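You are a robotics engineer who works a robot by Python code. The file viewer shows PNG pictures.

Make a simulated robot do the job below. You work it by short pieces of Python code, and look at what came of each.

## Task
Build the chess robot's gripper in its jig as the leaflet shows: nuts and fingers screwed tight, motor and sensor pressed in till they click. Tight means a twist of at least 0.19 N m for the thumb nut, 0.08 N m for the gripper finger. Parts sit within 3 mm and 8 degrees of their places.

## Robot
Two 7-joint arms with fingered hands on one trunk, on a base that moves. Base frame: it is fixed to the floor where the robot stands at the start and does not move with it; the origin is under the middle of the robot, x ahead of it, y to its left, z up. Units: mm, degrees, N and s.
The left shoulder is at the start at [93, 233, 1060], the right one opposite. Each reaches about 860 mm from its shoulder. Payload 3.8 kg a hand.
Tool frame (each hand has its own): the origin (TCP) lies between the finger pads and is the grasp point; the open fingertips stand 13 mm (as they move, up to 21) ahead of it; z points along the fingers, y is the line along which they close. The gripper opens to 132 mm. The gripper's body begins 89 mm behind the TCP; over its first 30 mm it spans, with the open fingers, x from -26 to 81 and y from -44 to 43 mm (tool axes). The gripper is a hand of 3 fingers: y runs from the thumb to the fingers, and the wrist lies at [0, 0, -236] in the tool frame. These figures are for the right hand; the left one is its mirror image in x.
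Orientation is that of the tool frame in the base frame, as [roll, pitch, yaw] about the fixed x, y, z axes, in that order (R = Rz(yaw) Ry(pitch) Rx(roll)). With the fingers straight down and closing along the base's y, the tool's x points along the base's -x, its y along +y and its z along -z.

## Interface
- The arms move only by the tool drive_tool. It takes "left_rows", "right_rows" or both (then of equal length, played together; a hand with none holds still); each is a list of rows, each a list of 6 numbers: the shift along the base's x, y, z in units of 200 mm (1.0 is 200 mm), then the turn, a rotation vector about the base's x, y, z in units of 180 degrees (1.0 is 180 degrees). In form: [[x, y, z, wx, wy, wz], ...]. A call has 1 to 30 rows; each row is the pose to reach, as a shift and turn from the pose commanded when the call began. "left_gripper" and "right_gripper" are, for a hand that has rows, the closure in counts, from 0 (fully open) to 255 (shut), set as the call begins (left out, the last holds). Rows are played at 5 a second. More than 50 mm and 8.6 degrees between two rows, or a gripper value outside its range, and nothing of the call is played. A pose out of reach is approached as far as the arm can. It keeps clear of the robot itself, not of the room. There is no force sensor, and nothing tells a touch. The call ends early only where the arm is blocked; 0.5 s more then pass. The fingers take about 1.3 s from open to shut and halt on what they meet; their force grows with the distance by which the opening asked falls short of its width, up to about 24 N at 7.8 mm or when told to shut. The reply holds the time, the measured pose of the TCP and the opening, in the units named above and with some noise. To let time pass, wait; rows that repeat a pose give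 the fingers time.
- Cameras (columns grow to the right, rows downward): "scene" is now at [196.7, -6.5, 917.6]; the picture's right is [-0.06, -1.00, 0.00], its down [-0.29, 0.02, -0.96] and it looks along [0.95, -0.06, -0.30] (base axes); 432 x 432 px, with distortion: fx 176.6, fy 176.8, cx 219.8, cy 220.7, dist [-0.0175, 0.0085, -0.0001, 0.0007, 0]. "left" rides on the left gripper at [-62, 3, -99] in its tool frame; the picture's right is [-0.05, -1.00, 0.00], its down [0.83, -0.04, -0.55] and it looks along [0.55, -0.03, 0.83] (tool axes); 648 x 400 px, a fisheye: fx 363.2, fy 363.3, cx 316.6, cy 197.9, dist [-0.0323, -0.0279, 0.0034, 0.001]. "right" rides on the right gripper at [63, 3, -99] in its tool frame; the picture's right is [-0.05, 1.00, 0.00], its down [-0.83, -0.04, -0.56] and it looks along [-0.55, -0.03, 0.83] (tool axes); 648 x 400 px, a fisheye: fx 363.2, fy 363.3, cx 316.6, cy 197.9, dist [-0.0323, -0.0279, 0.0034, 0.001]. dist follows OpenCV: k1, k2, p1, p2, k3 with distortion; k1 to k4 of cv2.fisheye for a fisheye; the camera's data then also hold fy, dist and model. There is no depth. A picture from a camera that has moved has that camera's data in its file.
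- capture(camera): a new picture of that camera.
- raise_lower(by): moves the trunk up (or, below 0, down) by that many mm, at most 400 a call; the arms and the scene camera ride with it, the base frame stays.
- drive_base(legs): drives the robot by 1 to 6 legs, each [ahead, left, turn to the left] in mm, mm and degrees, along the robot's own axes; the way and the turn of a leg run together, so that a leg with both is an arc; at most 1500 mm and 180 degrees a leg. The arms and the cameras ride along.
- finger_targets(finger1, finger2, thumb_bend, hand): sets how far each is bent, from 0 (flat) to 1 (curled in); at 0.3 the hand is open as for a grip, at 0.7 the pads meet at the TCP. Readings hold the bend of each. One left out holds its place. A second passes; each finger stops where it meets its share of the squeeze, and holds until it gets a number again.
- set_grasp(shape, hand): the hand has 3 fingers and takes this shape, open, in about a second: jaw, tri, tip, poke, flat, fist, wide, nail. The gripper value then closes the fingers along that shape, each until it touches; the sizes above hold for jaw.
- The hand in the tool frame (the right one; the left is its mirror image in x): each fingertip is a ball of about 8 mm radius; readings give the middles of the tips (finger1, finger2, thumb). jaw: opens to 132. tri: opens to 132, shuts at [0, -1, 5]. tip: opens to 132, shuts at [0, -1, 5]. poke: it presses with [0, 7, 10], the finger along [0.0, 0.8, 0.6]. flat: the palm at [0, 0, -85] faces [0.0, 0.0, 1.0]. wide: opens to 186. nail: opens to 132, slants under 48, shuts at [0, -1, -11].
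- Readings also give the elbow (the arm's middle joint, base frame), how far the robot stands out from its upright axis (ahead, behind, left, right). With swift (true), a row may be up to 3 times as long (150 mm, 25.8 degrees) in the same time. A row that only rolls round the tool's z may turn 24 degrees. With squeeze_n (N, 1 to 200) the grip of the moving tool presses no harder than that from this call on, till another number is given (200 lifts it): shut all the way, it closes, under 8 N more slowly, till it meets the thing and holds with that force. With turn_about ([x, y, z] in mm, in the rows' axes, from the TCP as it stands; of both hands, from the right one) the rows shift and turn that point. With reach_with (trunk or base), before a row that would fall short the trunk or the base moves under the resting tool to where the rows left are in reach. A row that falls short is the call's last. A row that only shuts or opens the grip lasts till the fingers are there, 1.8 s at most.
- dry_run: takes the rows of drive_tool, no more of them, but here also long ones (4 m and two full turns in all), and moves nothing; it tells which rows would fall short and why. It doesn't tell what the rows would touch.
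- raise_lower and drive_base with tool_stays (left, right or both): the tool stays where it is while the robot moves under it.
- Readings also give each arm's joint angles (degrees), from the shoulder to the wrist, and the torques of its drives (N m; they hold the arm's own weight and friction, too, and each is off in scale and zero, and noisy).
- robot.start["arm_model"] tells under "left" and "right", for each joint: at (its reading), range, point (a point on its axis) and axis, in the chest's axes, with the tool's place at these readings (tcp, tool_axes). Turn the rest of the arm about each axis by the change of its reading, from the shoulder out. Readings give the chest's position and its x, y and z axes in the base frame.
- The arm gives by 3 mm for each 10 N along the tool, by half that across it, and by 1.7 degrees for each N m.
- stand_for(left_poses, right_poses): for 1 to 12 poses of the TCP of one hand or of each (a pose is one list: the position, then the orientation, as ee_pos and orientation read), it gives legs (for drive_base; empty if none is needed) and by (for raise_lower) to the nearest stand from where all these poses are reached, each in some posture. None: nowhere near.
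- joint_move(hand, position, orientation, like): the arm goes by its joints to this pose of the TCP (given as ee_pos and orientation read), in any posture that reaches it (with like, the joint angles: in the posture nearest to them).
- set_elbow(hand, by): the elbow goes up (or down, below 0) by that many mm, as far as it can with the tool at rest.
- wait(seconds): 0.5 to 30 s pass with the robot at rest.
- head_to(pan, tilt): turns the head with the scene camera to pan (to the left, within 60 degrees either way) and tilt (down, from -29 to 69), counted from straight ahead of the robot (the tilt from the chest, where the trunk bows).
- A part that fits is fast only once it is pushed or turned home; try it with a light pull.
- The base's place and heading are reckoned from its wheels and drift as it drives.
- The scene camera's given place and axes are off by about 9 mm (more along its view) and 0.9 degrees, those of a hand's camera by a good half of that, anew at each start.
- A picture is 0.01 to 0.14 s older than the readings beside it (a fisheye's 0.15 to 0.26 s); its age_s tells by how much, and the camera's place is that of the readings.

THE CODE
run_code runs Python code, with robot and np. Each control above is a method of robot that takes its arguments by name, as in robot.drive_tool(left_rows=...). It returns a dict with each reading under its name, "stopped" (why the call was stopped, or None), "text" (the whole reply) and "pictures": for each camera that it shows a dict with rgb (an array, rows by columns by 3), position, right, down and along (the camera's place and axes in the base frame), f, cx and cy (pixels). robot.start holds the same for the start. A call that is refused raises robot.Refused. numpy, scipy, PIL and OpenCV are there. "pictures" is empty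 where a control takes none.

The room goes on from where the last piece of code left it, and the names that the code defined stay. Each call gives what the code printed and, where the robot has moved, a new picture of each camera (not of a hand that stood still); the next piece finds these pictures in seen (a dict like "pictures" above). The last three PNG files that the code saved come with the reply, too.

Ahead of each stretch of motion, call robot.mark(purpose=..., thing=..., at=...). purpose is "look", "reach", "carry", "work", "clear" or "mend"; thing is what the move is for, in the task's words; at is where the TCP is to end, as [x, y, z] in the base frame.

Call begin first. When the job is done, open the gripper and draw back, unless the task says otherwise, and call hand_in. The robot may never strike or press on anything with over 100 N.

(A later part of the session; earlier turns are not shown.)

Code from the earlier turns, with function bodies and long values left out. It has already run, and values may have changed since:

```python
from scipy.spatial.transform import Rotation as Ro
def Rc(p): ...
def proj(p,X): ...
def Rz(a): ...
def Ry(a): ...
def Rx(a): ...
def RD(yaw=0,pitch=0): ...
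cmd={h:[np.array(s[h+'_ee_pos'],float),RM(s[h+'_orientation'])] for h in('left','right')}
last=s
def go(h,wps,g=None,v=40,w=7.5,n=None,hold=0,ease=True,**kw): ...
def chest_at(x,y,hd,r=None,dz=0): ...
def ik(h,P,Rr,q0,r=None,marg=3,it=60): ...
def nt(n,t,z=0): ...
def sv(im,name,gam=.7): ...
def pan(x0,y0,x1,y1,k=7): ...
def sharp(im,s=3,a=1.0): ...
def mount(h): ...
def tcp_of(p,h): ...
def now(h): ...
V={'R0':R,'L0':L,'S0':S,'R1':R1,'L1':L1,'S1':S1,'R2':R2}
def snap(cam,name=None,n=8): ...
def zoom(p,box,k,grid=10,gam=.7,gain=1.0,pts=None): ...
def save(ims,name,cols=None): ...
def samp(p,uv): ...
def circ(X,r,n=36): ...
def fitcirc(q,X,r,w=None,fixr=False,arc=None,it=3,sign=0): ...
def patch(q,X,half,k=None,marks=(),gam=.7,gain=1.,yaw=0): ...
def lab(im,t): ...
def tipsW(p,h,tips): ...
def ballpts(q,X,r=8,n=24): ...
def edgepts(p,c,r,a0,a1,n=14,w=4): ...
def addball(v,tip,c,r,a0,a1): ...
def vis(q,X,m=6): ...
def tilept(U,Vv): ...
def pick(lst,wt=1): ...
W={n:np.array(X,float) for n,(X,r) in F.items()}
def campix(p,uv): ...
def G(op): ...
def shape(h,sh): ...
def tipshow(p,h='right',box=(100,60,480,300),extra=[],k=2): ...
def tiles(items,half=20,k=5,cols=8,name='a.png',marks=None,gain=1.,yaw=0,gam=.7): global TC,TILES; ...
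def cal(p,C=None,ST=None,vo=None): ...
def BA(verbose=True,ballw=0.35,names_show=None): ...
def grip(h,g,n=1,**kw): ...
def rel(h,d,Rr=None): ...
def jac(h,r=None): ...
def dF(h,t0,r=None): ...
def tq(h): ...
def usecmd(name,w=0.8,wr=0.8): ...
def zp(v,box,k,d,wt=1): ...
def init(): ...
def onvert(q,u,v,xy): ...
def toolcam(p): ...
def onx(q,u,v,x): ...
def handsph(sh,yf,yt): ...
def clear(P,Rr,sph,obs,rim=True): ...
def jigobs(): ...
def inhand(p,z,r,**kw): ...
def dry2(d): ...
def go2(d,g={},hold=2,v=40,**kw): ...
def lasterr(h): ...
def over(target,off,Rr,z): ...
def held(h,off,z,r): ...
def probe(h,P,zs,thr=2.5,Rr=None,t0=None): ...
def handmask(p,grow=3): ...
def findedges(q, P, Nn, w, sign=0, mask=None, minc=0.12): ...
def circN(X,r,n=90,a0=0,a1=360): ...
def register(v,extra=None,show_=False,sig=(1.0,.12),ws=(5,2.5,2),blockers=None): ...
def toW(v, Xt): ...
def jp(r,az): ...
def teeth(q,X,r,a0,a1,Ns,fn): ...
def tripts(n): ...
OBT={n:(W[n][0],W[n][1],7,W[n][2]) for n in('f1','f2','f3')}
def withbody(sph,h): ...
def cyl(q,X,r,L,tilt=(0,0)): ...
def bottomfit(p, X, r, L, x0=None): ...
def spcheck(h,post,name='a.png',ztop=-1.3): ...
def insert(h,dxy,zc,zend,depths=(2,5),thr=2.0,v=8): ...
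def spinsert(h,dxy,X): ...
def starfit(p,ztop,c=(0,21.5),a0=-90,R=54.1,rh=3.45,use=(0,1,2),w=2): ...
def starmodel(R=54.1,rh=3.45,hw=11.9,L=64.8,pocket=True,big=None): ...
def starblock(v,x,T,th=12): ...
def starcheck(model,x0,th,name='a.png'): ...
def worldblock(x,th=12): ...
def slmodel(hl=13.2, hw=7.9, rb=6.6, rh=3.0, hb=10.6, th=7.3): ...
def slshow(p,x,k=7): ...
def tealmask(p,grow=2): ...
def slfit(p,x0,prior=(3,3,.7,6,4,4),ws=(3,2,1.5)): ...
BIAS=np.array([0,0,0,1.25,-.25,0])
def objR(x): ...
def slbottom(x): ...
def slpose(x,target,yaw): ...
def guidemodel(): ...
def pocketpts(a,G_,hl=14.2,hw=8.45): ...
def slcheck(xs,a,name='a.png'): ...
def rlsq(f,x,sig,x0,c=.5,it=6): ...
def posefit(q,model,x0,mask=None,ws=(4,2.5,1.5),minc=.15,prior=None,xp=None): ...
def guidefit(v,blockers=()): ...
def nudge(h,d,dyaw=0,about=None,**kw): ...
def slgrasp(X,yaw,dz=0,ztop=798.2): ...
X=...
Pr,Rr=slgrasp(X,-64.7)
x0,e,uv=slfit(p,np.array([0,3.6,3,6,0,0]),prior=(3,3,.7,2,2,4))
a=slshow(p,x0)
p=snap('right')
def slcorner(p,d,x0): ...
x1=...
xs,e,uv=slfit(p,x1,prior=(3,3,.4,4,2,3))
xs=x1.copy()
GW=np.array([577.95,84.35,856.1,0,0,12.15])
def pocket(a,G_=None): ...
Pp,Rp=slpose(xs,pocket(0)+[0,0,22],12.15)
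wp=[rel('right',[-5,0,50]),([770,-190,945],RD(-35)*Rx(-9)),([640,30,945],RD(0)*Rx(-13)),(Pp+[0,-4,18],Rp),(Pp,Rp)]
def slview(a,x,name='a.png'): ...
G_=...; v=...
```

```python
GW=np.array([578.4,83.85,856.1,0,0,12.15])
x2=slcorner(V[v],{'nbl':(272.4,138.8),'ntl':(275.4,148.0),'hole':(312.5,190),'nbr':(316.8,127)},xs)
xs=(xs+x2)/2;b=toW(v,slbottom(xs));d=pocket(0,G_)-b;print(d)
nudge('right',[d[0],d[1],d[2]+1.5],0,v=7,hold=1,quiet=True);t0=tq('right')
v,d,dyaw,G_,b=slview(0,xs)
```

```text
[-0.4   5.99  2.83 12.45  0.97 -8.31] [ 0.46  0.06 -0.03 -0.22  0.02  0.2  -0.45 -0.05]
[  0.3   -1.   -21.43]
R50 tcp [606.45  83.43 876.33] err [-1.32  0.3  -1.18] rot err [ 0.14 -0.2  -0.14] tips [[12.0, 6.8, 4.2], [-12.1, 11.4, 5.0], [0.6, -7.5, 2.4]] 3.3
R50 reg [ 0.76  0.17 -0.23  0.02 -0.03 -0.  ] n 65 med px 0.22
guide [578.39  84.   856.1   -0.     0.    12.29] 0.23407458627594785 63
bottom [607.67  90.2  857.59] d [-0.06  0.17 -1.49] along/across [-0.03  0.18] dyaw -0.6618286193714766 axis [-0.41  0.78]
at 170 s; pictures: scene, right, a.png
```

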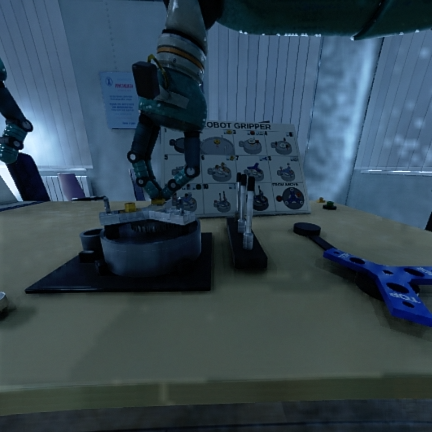

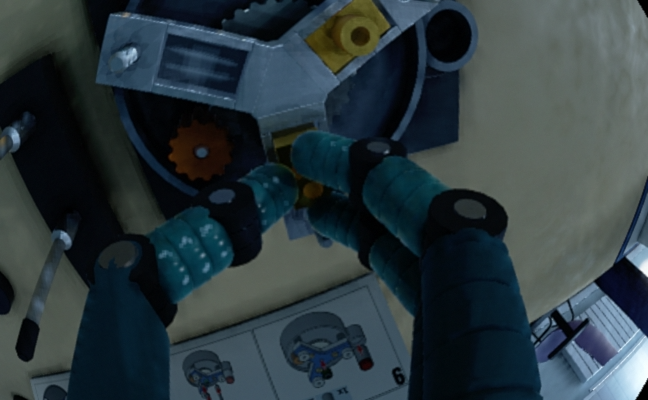

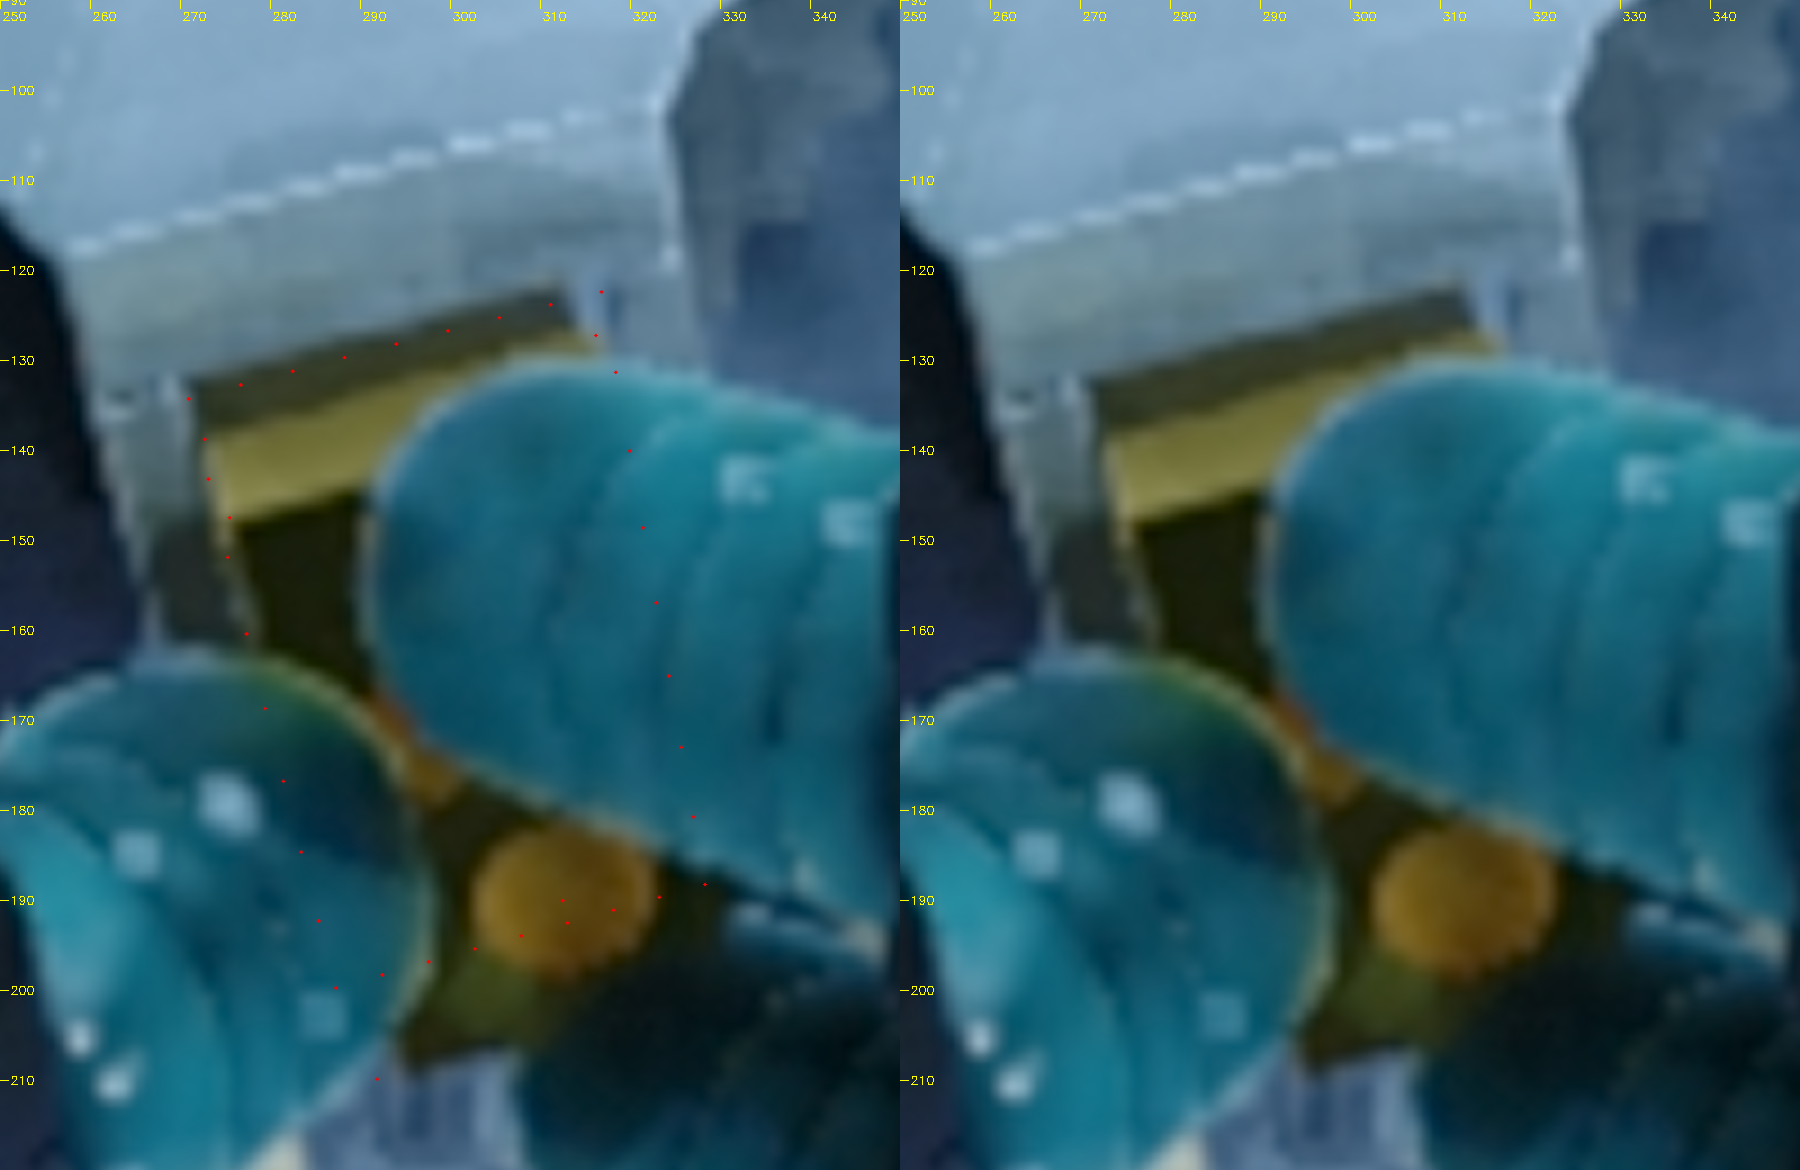

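```python
xs=slcorner(V[v],{'nbl':(272.6,138.8),'ntl':(275.6,148.2),'hole':(312.5,190),'nbr':(316.8,127),'ftl':(294.3,209.3)},xs)
v,d,dyaw,G_,b=slview(0,xs)
```

```text
[-0.43  6.02  2.92 11.39  1.01 -9.48] [ 0.61  0.28 -0.26 -0.14  0.1   0.13 -0.22 -0.3  -0.19  0.03]
R51 tcp [606.45  83.43 876.33] err [-1.32  0.3  -1.18] rot err [ 0.14 -0.2  -0.14] tips [[12.0, 6.8, 4.2], [-12.1, 11.4, 5.0], [0.6, -7.5, 2.4]] 3.3
R51 reg [ 0.73  0.18 -0.21  0.02 -0.03 -0.  ] n 65 med px 0.23
guide [578.37  84.   856.1   -0.     0.    12.28] 0.22129641840824854 63
bottom [607.48  90.8  857.61] d [ 0.11 -0.44 -1.51] along/across [ 0.01 -0.45] dyaw -2.7236795889718906 axis [-1.1   2.52]
at 170 s; pictures: a.png
```

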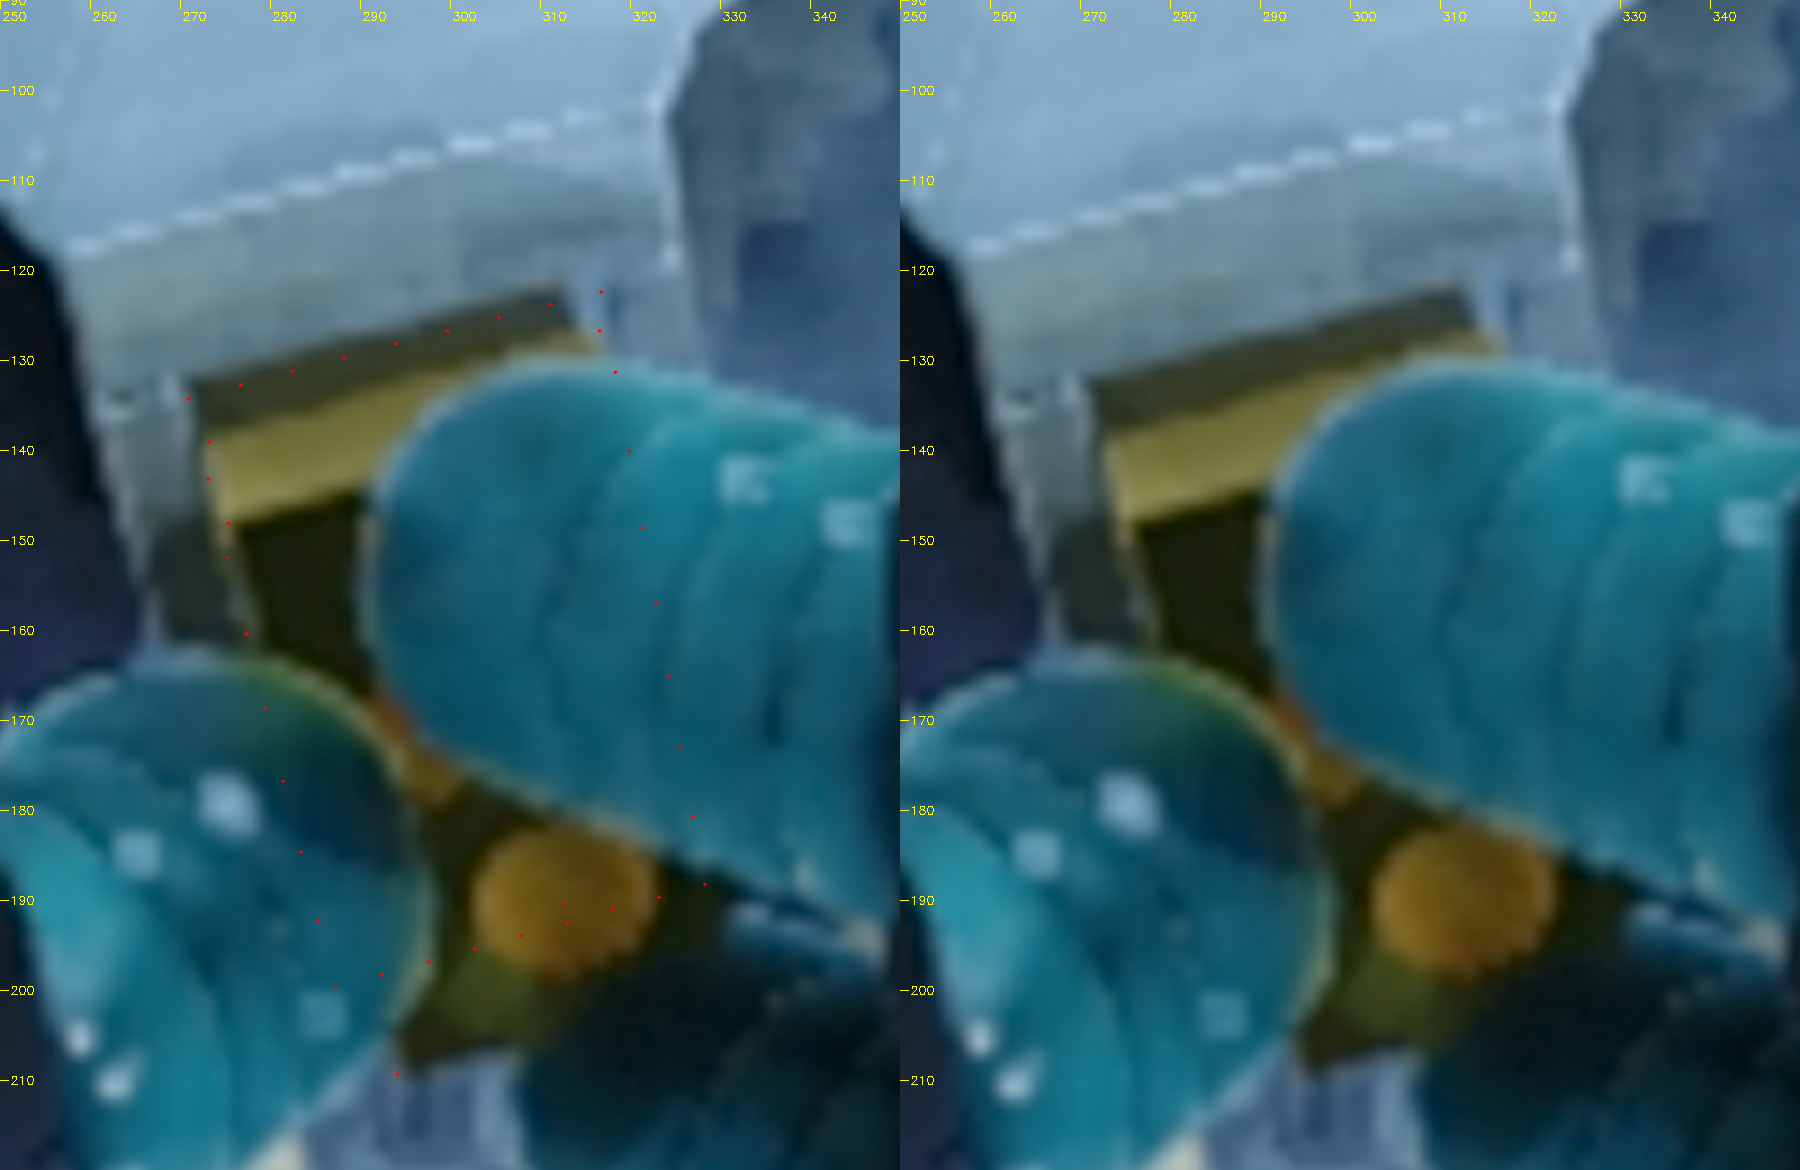

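```python
dd=Rz(12.2).apply([-.6,-.1,0]);nudge('right',dd+[0,0,-.5],-1.5,about=b,quiet=True);t0=tq('right')
P=cmd['right'][0].copy();z=P[2]
ok=probe('right',P,[z-2,z-3.5,z-5],t0=t0,thr=2.0)
p=snap('right');save([zoom(V[v],(255,105,345,215),9,10,gain=1.5),zoom(p,(255,105,345,215),9,10,gain=1.5)],'a.png')
save(zoom(snap('scene'),(130,160,210,230),10,10,gain=1.5),'b.png')
```

```text
z 875.0087118912397 F 1.0 read [ 1.1   0.1  -0.41] cam [-0.53  1.06 -0.59]
z 873.5087118912397 F 0.9 read [ 0.6   0.8  -1.21] cam [-0.6   0.25 -1.24]
z 872.0087118912397 F 0.8 read [ 0.4   0.8  -0.01] cam [-0.12 -0.84 -0.53]
R52 tcp [606.88  82.07 871.48] err [-0.12 -0.84 -0.53] rot err [ 0.1  -0.17  0.04] tips [[12.0, 6.8, 4.2], [-12.1, 11.4, 5.0], [0.6, -7.5, 2.4]] 3.3
S17
at 172 s; pictures: scene, right, a.png, b.png
```

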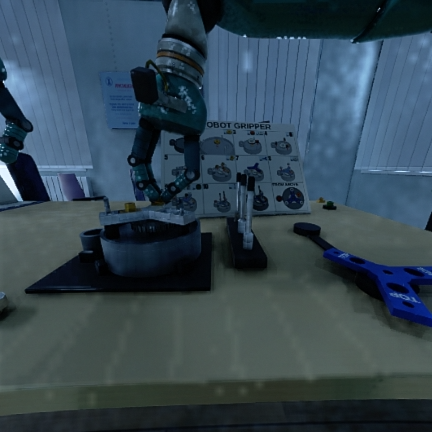

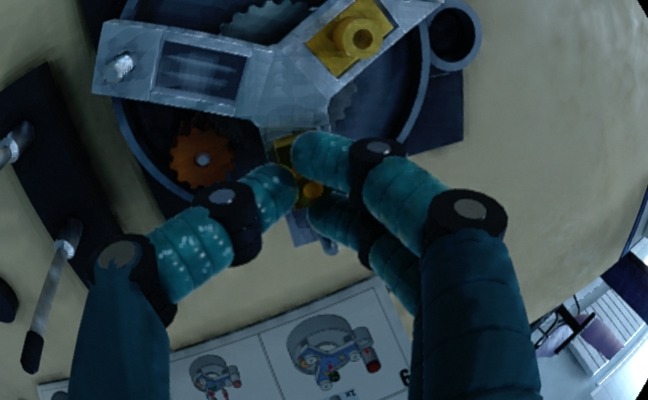

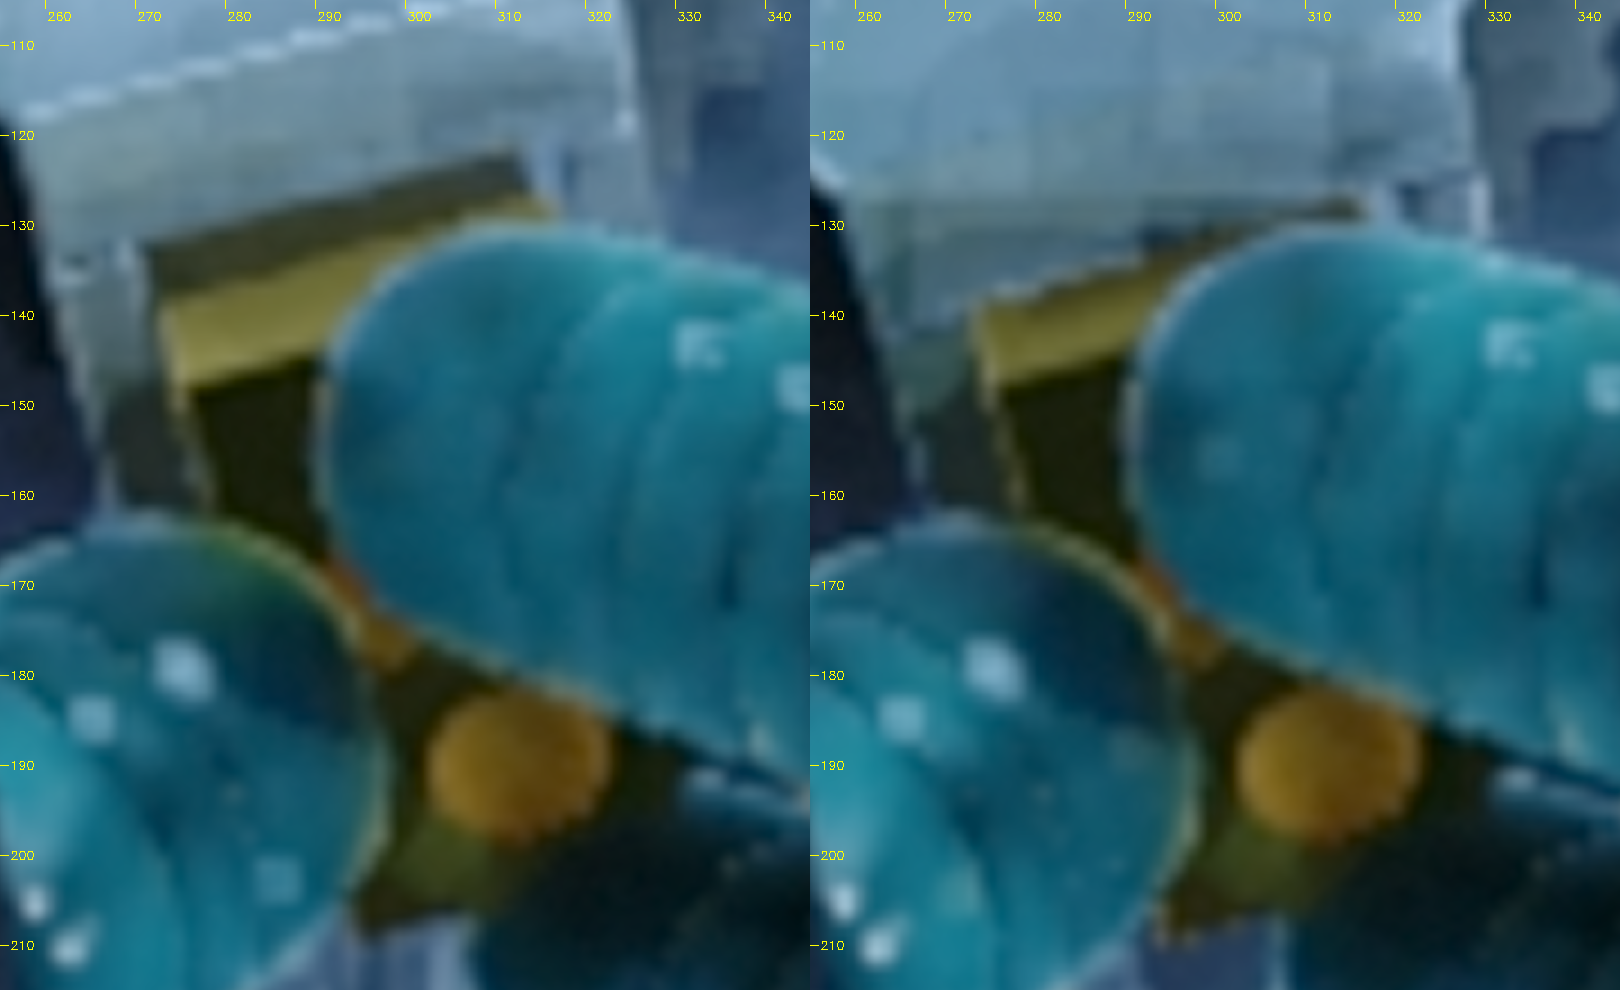

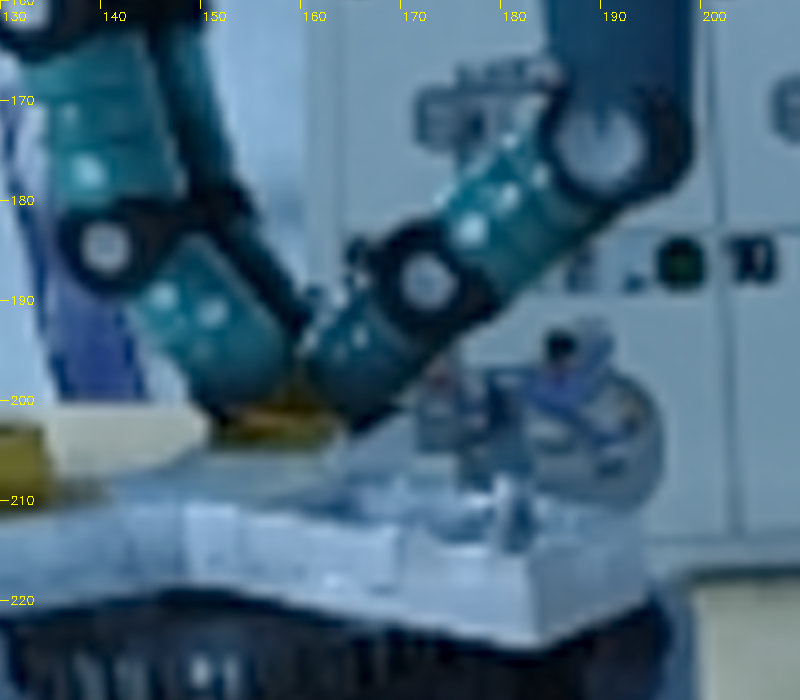

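```python
robot.mark(purpose='clear',thing='brass slider',at=[620,60,945])
grip('right',G(16),quiet=True,squeeze_n=200)
go('right',[rel('right',[0,-3,35]),([625,40,950],RD(15))],v=25,hold=2)
p=snap('right');v=p['name'];usecmd(v,.6,.5);register(v,blockers=worldblock(GW))
a=patch(cal(p),[*GW[:3]],70,5,gain=1.3,yaw=12.2)
usecmd('R48',.6,.5);usecmd('R17',.6,.5)
ims=[lab(patch(cal(V[u]),[*W[n][:2],z],25,7,marks=[W[n]]),u+n) for u,n,z in(('R46','sl3',787.6),('R3','sl3',787.6),('R46','sensor',804),('R48','sensor',804),('R17','sensor',804),('R3','sensor',804))]
save(a,'a.png');save(ims,'b.png',3)
save(zoom(snap('scene'),(90,170,210,240),10,10,gain=1.5),'c.png')
```

```text
t 174.8 stopped None
  right [625.2, 40.1, 950.1] [-179.9, -0.1, -164.9] open 14.9 q [131.6, 40.5, -73.9, 92.1, 106.3, -95.6, -10.2] err [0.2 0.1 0.1]
R53 tcp [625.29  39.99 948.94] err [ 0.29 -0.01 -1.06] rot err [-0.11  0.12  0.07] tips [[11.9, 15.7, 4.9], [-12.8, 15.9, 4.5], [-0.2, -17.3, 4.0]] 14.9
R53 reg [ 0.14 -0.33  0.79  0.   -0.01 -0.  ] n 105 med px 0.25
S18
at 175 s; pictures: scene, right, a.png, b.png, c.png
```

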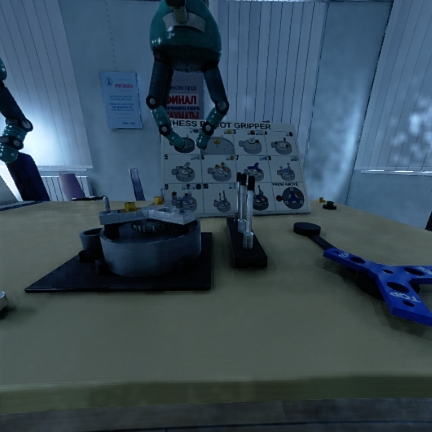

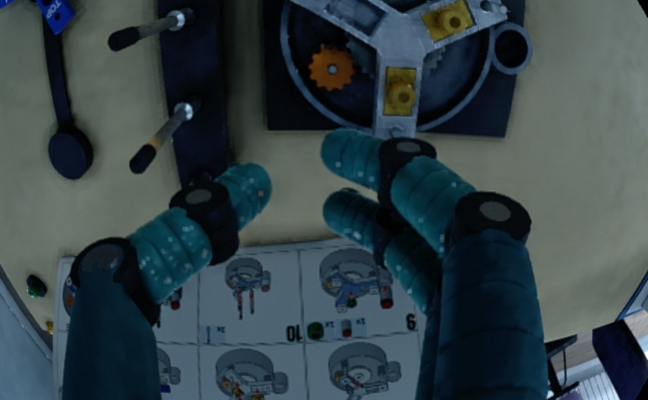

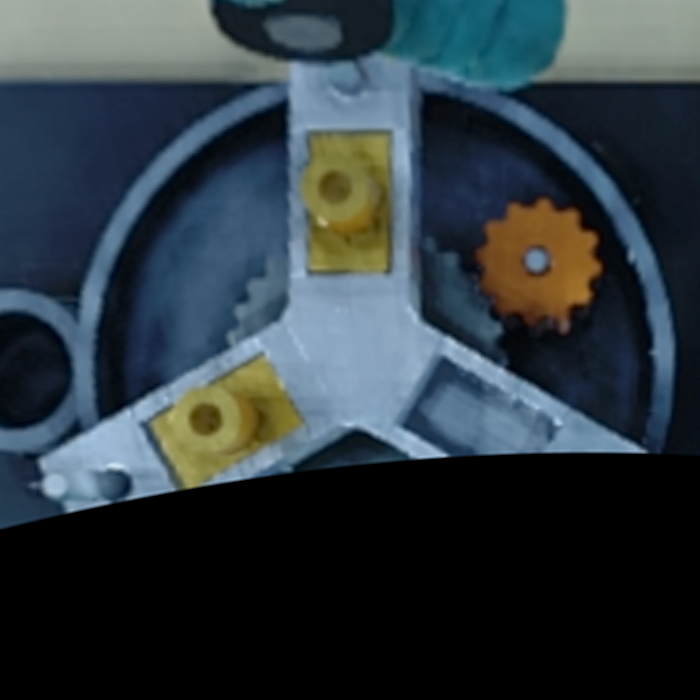

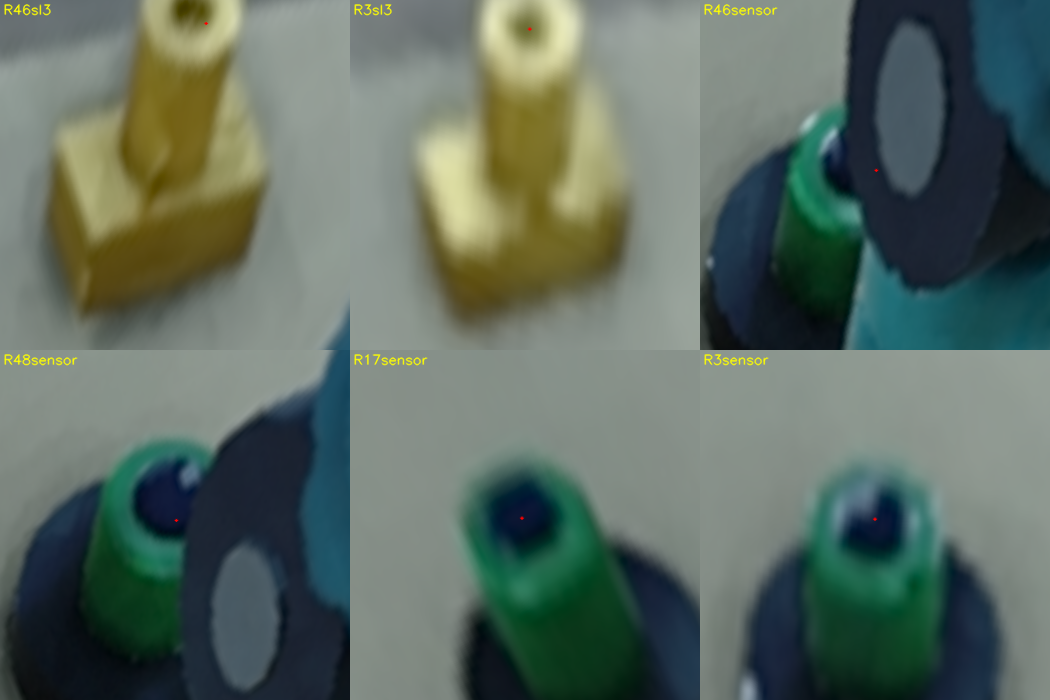

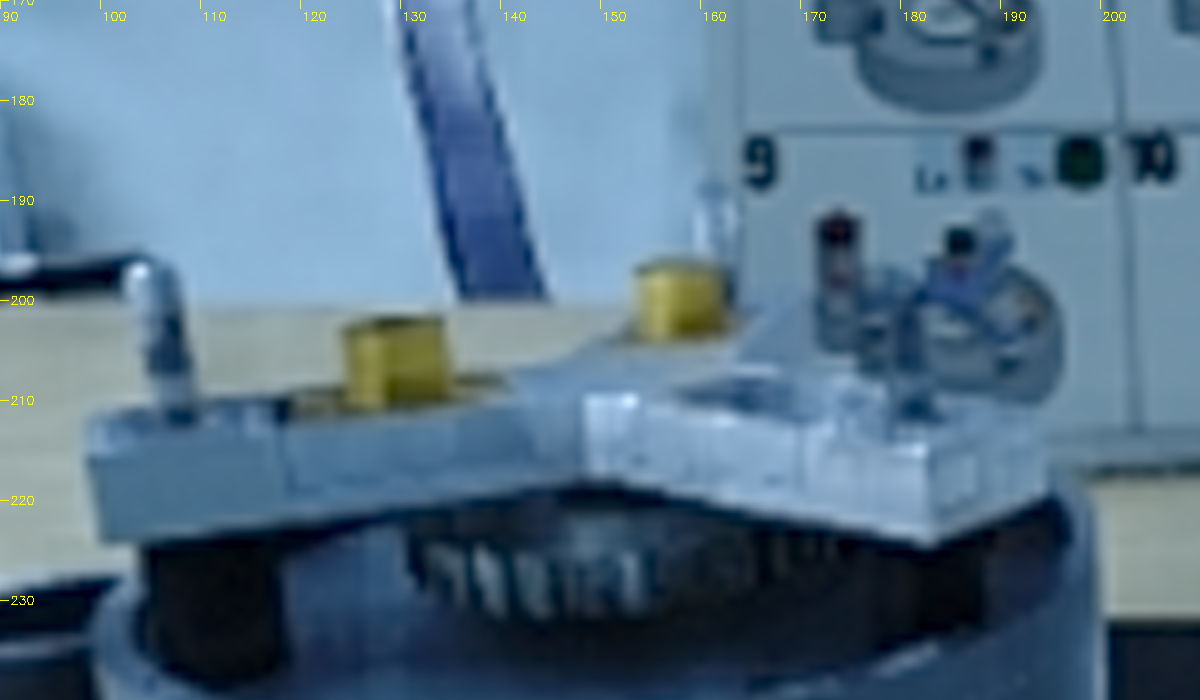

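```python
W['sl3']=np.array([1092,-318.5,798.2]);W['sensor']=np.array([979,-307.5,804.5])
P3,R3_=slgrasp(W['sl3'],-70)
qn=np.array([104.9,74.4,-78.9,69.1,97.2,-76.7,5.9])
for n in(190,215,240):
    for t in(-200,-260,-320):
        for hd in(25,35,45,55):
            b=nt(n,t);rr=chest_at(b[0],b[1],hd);q,e,el=ik('right',P3,R3_,qn,rr,marg=2)
            if e<1:
                q2,e2,_=ik('right',np.array([570,55,880.]),RD(72),[120,40,-72,100,97,-85,-60],rr,marg=2)
                print(n,t,hd,b[:2],'sl3',q,'jig',round(e2,1),q2)
def bodyring(z,a,b,cx=0):
    t=np.radians(np.arange(-90,91,10));return Rz(13).apply(np.stack([cx+a*np.cos(t),b*np.sin(t),0*t+z],1))+[170.4,-86.5,0]
save([zoom(cal(V[u]),(0,0,648,400),1,0,pts=proj(cal(V[u]),np.vstack([bodyring(780,120,170),bodyring(835,180,190)]))) for u in('L2','L14','L20','L4','R25','R36')],'a.png',3)
```

```text
190 -200 45 [ 230.12 -152.13] sl3 [ 89.91  91.1  -80.91  35.69 114.5  -75.76 -10.2 ] jig 0.0 [119.79  61.99 -71.85 126.93 102.22 -89.5  -24.9 ]
190 -200 55 [ 230.12 -152.13] sl3 [ 82.24 105.35 -96.06  41.62 135.74 -68.28 -16.11] jig 0.2 [116.89  76.12 -70.12 136.01 104.09 -88.33 -20.17]
190 -260 35 [ 243.62 -210.6 ] sl3 [102.35  72.27 -78.9   32.98 101.52 -79.4   -1.23] jig 0.0 [124.63  39.06 -74.39 105.35  99.84 -90.54 -33.14]
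190 -260 45 [ 243.62 -210.6 ] sl3 [ 92.67  92.18 -80.09  48.16 109.33 -74.23   2.03] jig 0.2 [121.83  52.   -73.58 115.5  100.73 -90.2  -26.22]
190 -260 55 [ 243.62 -210.6 ] sl3 [ 84.52 107.39 -89.13  54.41 124.26 -66.58  -2.48] jig 0.0 [118.89  65.7  -72.27 125.15 102.09 -89.49 -20.53]
190 -320 35 [ 257.11 -269.06] sl3 [104.31  70.47 -79.46  40.28  99.37 -78.94   8.3 ] jig 0.0 [126.75  29.18 -75.38  91.3   99.12 -90.92 -37.12]
190 -320 45 [ 257.11 -269.06] sl3 [ 95.96  89.97 -79.89  54.59 105.04 -74.47  11.62] jig 0.0 [123.72  42.45 -74.91 102.47  99.64 -90.75 -29.56]
190 -320 55 [ 257.11 -269.06] sl3 [ 87.52 106.1  -85.27  61.75 116.15 -67.29   8.81] jig 0.0 [120.72  56.17 -73.99 112.98 100.56 -90.34 -23.08]
215 -200 35 [ 254.48 -146.51] sl3 [ 98.1   81.69 -78.74  40.88 104.63 -77.52  -3.51] jig 0.0 [123.35  47.16 -72.89 120.46 101.3  -89.66 -26.18]
215 -200 45 [ 254.48 -146.51] sl3 [ 88.47  99.26 -82.75  51.14 115.69 -71.19  -3.99] jig 0.0 [120.85  59.54 -71.72 129.67 102.66 -89.04 -19.57]
215 -200 55 [ 254.48 -146.51] sl3 [ 84.62 112.34 -98.33  54.7  133.17 -63.59 -11.71] jig 0.0 [118.31  72.92 -70.09 138.58 104.58 -87.95 -14.24]
215 -260 25 [ 267.98 -204.97] sl3 [108.13  58.17 -79.32  28.53  97.97 -80.61  -0.72] jig 0.0 [128.08  25.58 -74.47  98.16  99.66 -90.28 -36.39]
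215 -260 35 [ 267.98 -204.97] sl3 [100.26  80.85 -78.97  50.1  101.61 -76.91   7.11] jig 0.1 [125.35  37.49 -74.2  108.22 100.2  -90.12 -28.59]
215 -260 45 [ 267.98 -204.97] sl3 [ 91.5   98.52 -81.12  60.18 109.71 -71.09   7.22] jig 0.0 [122.7   49.88 -73.47 118.   101.1  -89.76 -21.48]
215 -260 55 [ 267.98 -204.97] sl3 [ 85.72 112.97 -91.38  64.81 123.07 -63.16   1.38] jig 0.0 [119.99  62.97 -72.24 127.46 102.42 -89.13 -15.35]
215 -320 25 [ 281.47 -263.43] sl3 [109.6   55.6  -79.77  34.35  96.46 -80.36   7.97] jig 0.1 [130.44  15.44 -75.03  82.93  99.23 -90.66 -41.22]
215 -320 35 [ 281.47 -263.43] sl3 [102.85  77.56 -79.54  54.72  99.12 -77.15  15.58] jig 0.0 [127.35  27.89 -75.16  94.18  99.43 -90.55 -32.84]
215 -320 45 [ 281.47 -263.43] sl3 [ 94.86  95.56 -80.35  65.52 104.92 -72.13  16.77] jig 0.2 [124.5   40.62 -74.83 104.91  99.94 -90.38 -25.2 ]
215 -320 55 [ 281.47 -263.43] sl3 [ 87.43 111.16 -86.41  71.37 115.33 -64.43  12.84] jig 0.0 [121.62  53.84 -73.97 115.13 100.85 -89.99 -18.48]
240 -200 25 [ 278.84 -140.89] sl3 [104.6   69.28 -78.93  39.97  99.64 -79.16  -0.89] jig 0.2 [126.61  33.88 -73.29 114.12 100.79 -89.51 -28.83]
240 -200 35 [ 278.84 -140.89] sl3 [ 96.27  88.96 -79.23  54.69 105.14 -74.75   2.69] jig 0.0 [124.3   44.98 -72.7  123.11 101.72 -89.13 -21.19]
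240 -200 45 [ 278.84 -140.89] sl3 [ 87.75 105.32 -84.21  62.16 115.97 -67.68   0.12] jig 0.0 [122.03  56.65 -71.6  132.04 103.08 -88.54 -14.15]
240 -200 55 [ 278.84 -140.89] sl3 [ 86.09 117.99 -99.56  64.79 130.43 -60.28  -8.14] jig 0.0 [119.83  69.21 -70.07 140.79 105.02 -87.5   -8.13]
240 -260 25 [ 292.34 -199.35] sl3 [106.26  67.58 -79.44  47.65  97.69 -78.77   8.89] jig 0.1 [128.73  24.27 -74.17 101.16  99.99 -89.85 -31.96]
240 -260 35 [ 292.34 -199.35] sl3 [ 98.94  86.91 -79.3   61.81 101.65 -74.87  12.63] jig 0.0 [126.17  35.61 -74.02 110.72 100.56 -89.64 -24.07]
240 -260 45 [ 292.34 -199.35] sl3 [ 90.94 103.81 -82.3   69.95 109.67 -68.35  11.29] jig 0.0 [123.66  47.4  -73.36 120.16 101.43 -89.32 -16.7 ]
240 -260 55 [ 292.34 -199.35] sl3 [ 86.42 117.88 -92.76  73.7  121.45 -60.39   4.77] jig 0.0 [121.22  59.85 -72.28 129.4  102.75 -88.69 -10.14]
240 -320 25 [ 305.83 -257.81] sl3 [108.16  63.66 -79.87  51.09  95.95 -78.98  16.64] jig 0.2 [131.01  14.46 -74.72  86.09  99.52 -90.26 -36.98]
240 -320 35 [ 305.83 -257.81] sl3 [101.79  83.01 -79.68  65.69  98.81 -75.62  21.08] jig 0.2 [128.05  26.31 -74.96  96.69  99.75 -90.16 -28.65]
240 -320 45 [ 305.83 -257.81] sl3 [ 94.07 100.35 -80.86  74.71 104.59 -70.04  21.05] jig 0.0 [125.29  38.53 -74.71 106.96 100.26 -89.95 -20.92]
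240 -320 55 [ 305.83 -257.81] sl3 [ 87.87 115.65 -87.77  79.74 114.12 -62.02  16.41] jig 0.0 [122.6   51.2  -73.96 116.91 101.12 -89.62 -13.94]
at 175 s; pictures: a.png
```

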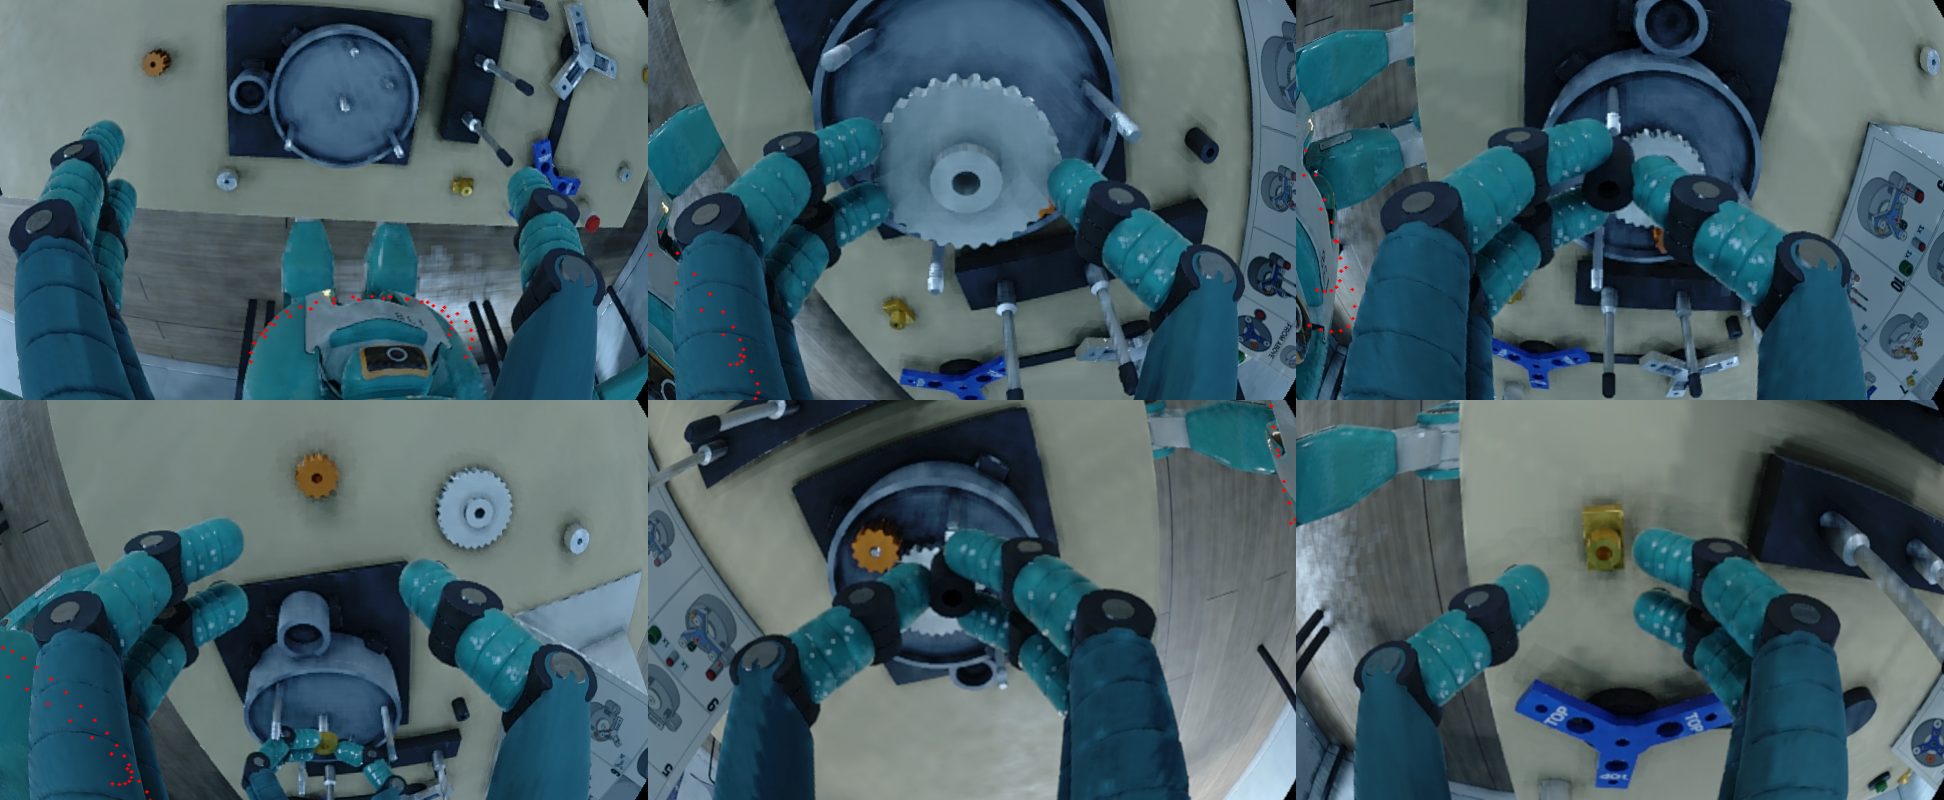

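```python
print(OBT); print({k:v for k,v in last.items() if k not in ('pictures','text')})
p=snap('scene');save(zoom(p,(0,0,432,432),3,20),'a.png')
```

```text
{'f1': (np.float64(595.381726351508), np.float64(-51.913093336740154), 7, np.float64(900.7925117054992)), 'f2': (np.float64(658.6872247550966), np.float64(-38.34487072976937), 7, np.float64(901.1935364317545)), 'f3': (np.float64(721.343128699986), np.float64(-25.721347700859535), 7, np.float64(901.2174615352084)), 'gA0.0': (np.float64(729.990987974576), np.float64(-170.68891038965683), 13, 806), 'gA0.15714285714285717': (np.float64(731.7532885281894), np.float64(-179.01955188100487), 13, 806), 'gA0.31428571428571433': (np.float64(733.5155890818027), np.float64(-187.35019337235292), 13, 806), 'gA0.47142857142857153': (np.float64(735.277889635416), np.float64(-195.68083486370097), 13, 806), 'gA0.6285714285714287': (np.float64(737.0401901890294), np.float64(-204.011476355049), 13, 806), 'gA0.7857142857142858': (np.float64(738.8024907426427), np.float64(-212.34211784639706), 13, 806), 'gA0.9428571428571431': (np.float64(740.5647912962561), np.float64(-220.67275933774513), 13, 806), 'gA1.1': (np.float64(742.3270918498695), np.float64(-229.00340082909315), 13, 806), 'gB0.0': (np.float64(729.990987974576), np.float64(-170.68891038965683), 13, 806), 'gB0.15714285714285717': (np.float64(736.3229868347937), np.float64(-165.0092350442572), 13, 806), 'gB0.31428571428571433': (np.float64(742.6549856950115), np.float64(-159.3295596988576), 13, 806), 'gB0.47142857142857153': (np.float64(748.9869845552292), np.float64(-153.649884353458), 13, 806), 'gB0.6285714285714287': (np.float64(755.3189834154471), np.float64(-147.97020900805836), 13, 806), 'gB0.7857142857142858': (np.float64(761.6509822756648), np.float64(-142.29053366265876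), 13, 806), 'gB0.9428571428571431': (np.float64(767.9829811358826), np.float64(-136.61085831725913), 13, 806), 'gB1.1': (np.float64(774.3149799961003), np.float64(-130.93118297185953), 13, 806), 'gC0.0': (np.float64(729.990987974576), np.float64(-170.68891038965683), 13, 806), 'gC0.15714285714285717': (np.float64(721.8966885607449), np.float64(-168.03794424370838), 13, 806), 'gC0.31428571428571433': (np.float64(713.8023891469137), np.float64(-165.38697809775996), 13, 806), 'gC0.47142857142857153': (np.float64(705.7080897330826), np.float64(-162.73601195181152), 13, 806), 'gC0.6285714285714287': (np.float64(697.6137903192515), np.float64(-160.0850458058631), 13, 806), 'gC0.7857142857142858': (np.float64(689.5194909054204), np.float64(-157.43407965991466), 13, 806), 'gC0.9428571428571431': (np.float64(681.4251914915892), np.float64(-154.7831135139662), 13, 806), 'gC1.1': (np.float64(673.3308920777581), np.float64(-152.1321473680178), 13, 806)}
{'stopped': None, 'time_s': 174.8, 'left_ee_pos': [545.1, 294.5, 928.9], 'left_orientation': [-179.9, 0.0, -85.2], 'left_opening': 16.7, 'left_shape': 'jaw', 'left_bend': [0.65, 0.65, 0.65], 'left_fingertips': [[-11.9, 17.1, 5.8], [12.4, 17.2, 5.7], [-0.6, -17.3, 3.8]], 'left_joint angles': [126.3, 92.5, -82.0, 116.8, -71.4, 91.3, 44.1], 'left_joint torques': [9.24, 1.2, 6.07, -1.67, -0.08, 0.15, -0.18], 'left_elbow': [294.7, 462.2, 1148.5], 'right_ee_pos': [625.2, 40.1, 950.1], 'right_orientation': [-179.9, -0.1, -164.9], 'right_opening': 14.9, 'right_shape': 'tri', 'right_bend': [0.65, 0.65, 0.66], 'right_fingertips': [[11.9, 15.7, 4.9], [-12.8, 15.9, 4.5], [-0.2, -17.3, 4.0]], 'right_joint angles': [131.6, 40.5, -73.9, 92.1, 106.3, -95.6, -10.2], 'right_joint torques': [18.85, 3.66, 7.68, -1.86, 0.06, -0.04, 0.04], 'right_elbow':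 [624.2, -257.6, 1148.7], "right joints allow a turn about the tool's z of": [210.0, -160.0], 'trunk travel left (down, up)': [-350.0, 132.0], 'robot x, y, heading': [170.4, -86.5, 13.0], 'stands out': [513.0, 280.0, 577.0, 324.0], 'chest position': [215.8, -74.7, 1046.0], 'chest axes': [[0.8503, 0.1947, -0.4889], [-0.2232, 0.9748, 0.0], [0.4766, 0.1091, 0.8723]], 'head pan, tilt': [-3.5, 17.2]}
S19
at 175 s; pictures: a.png
```

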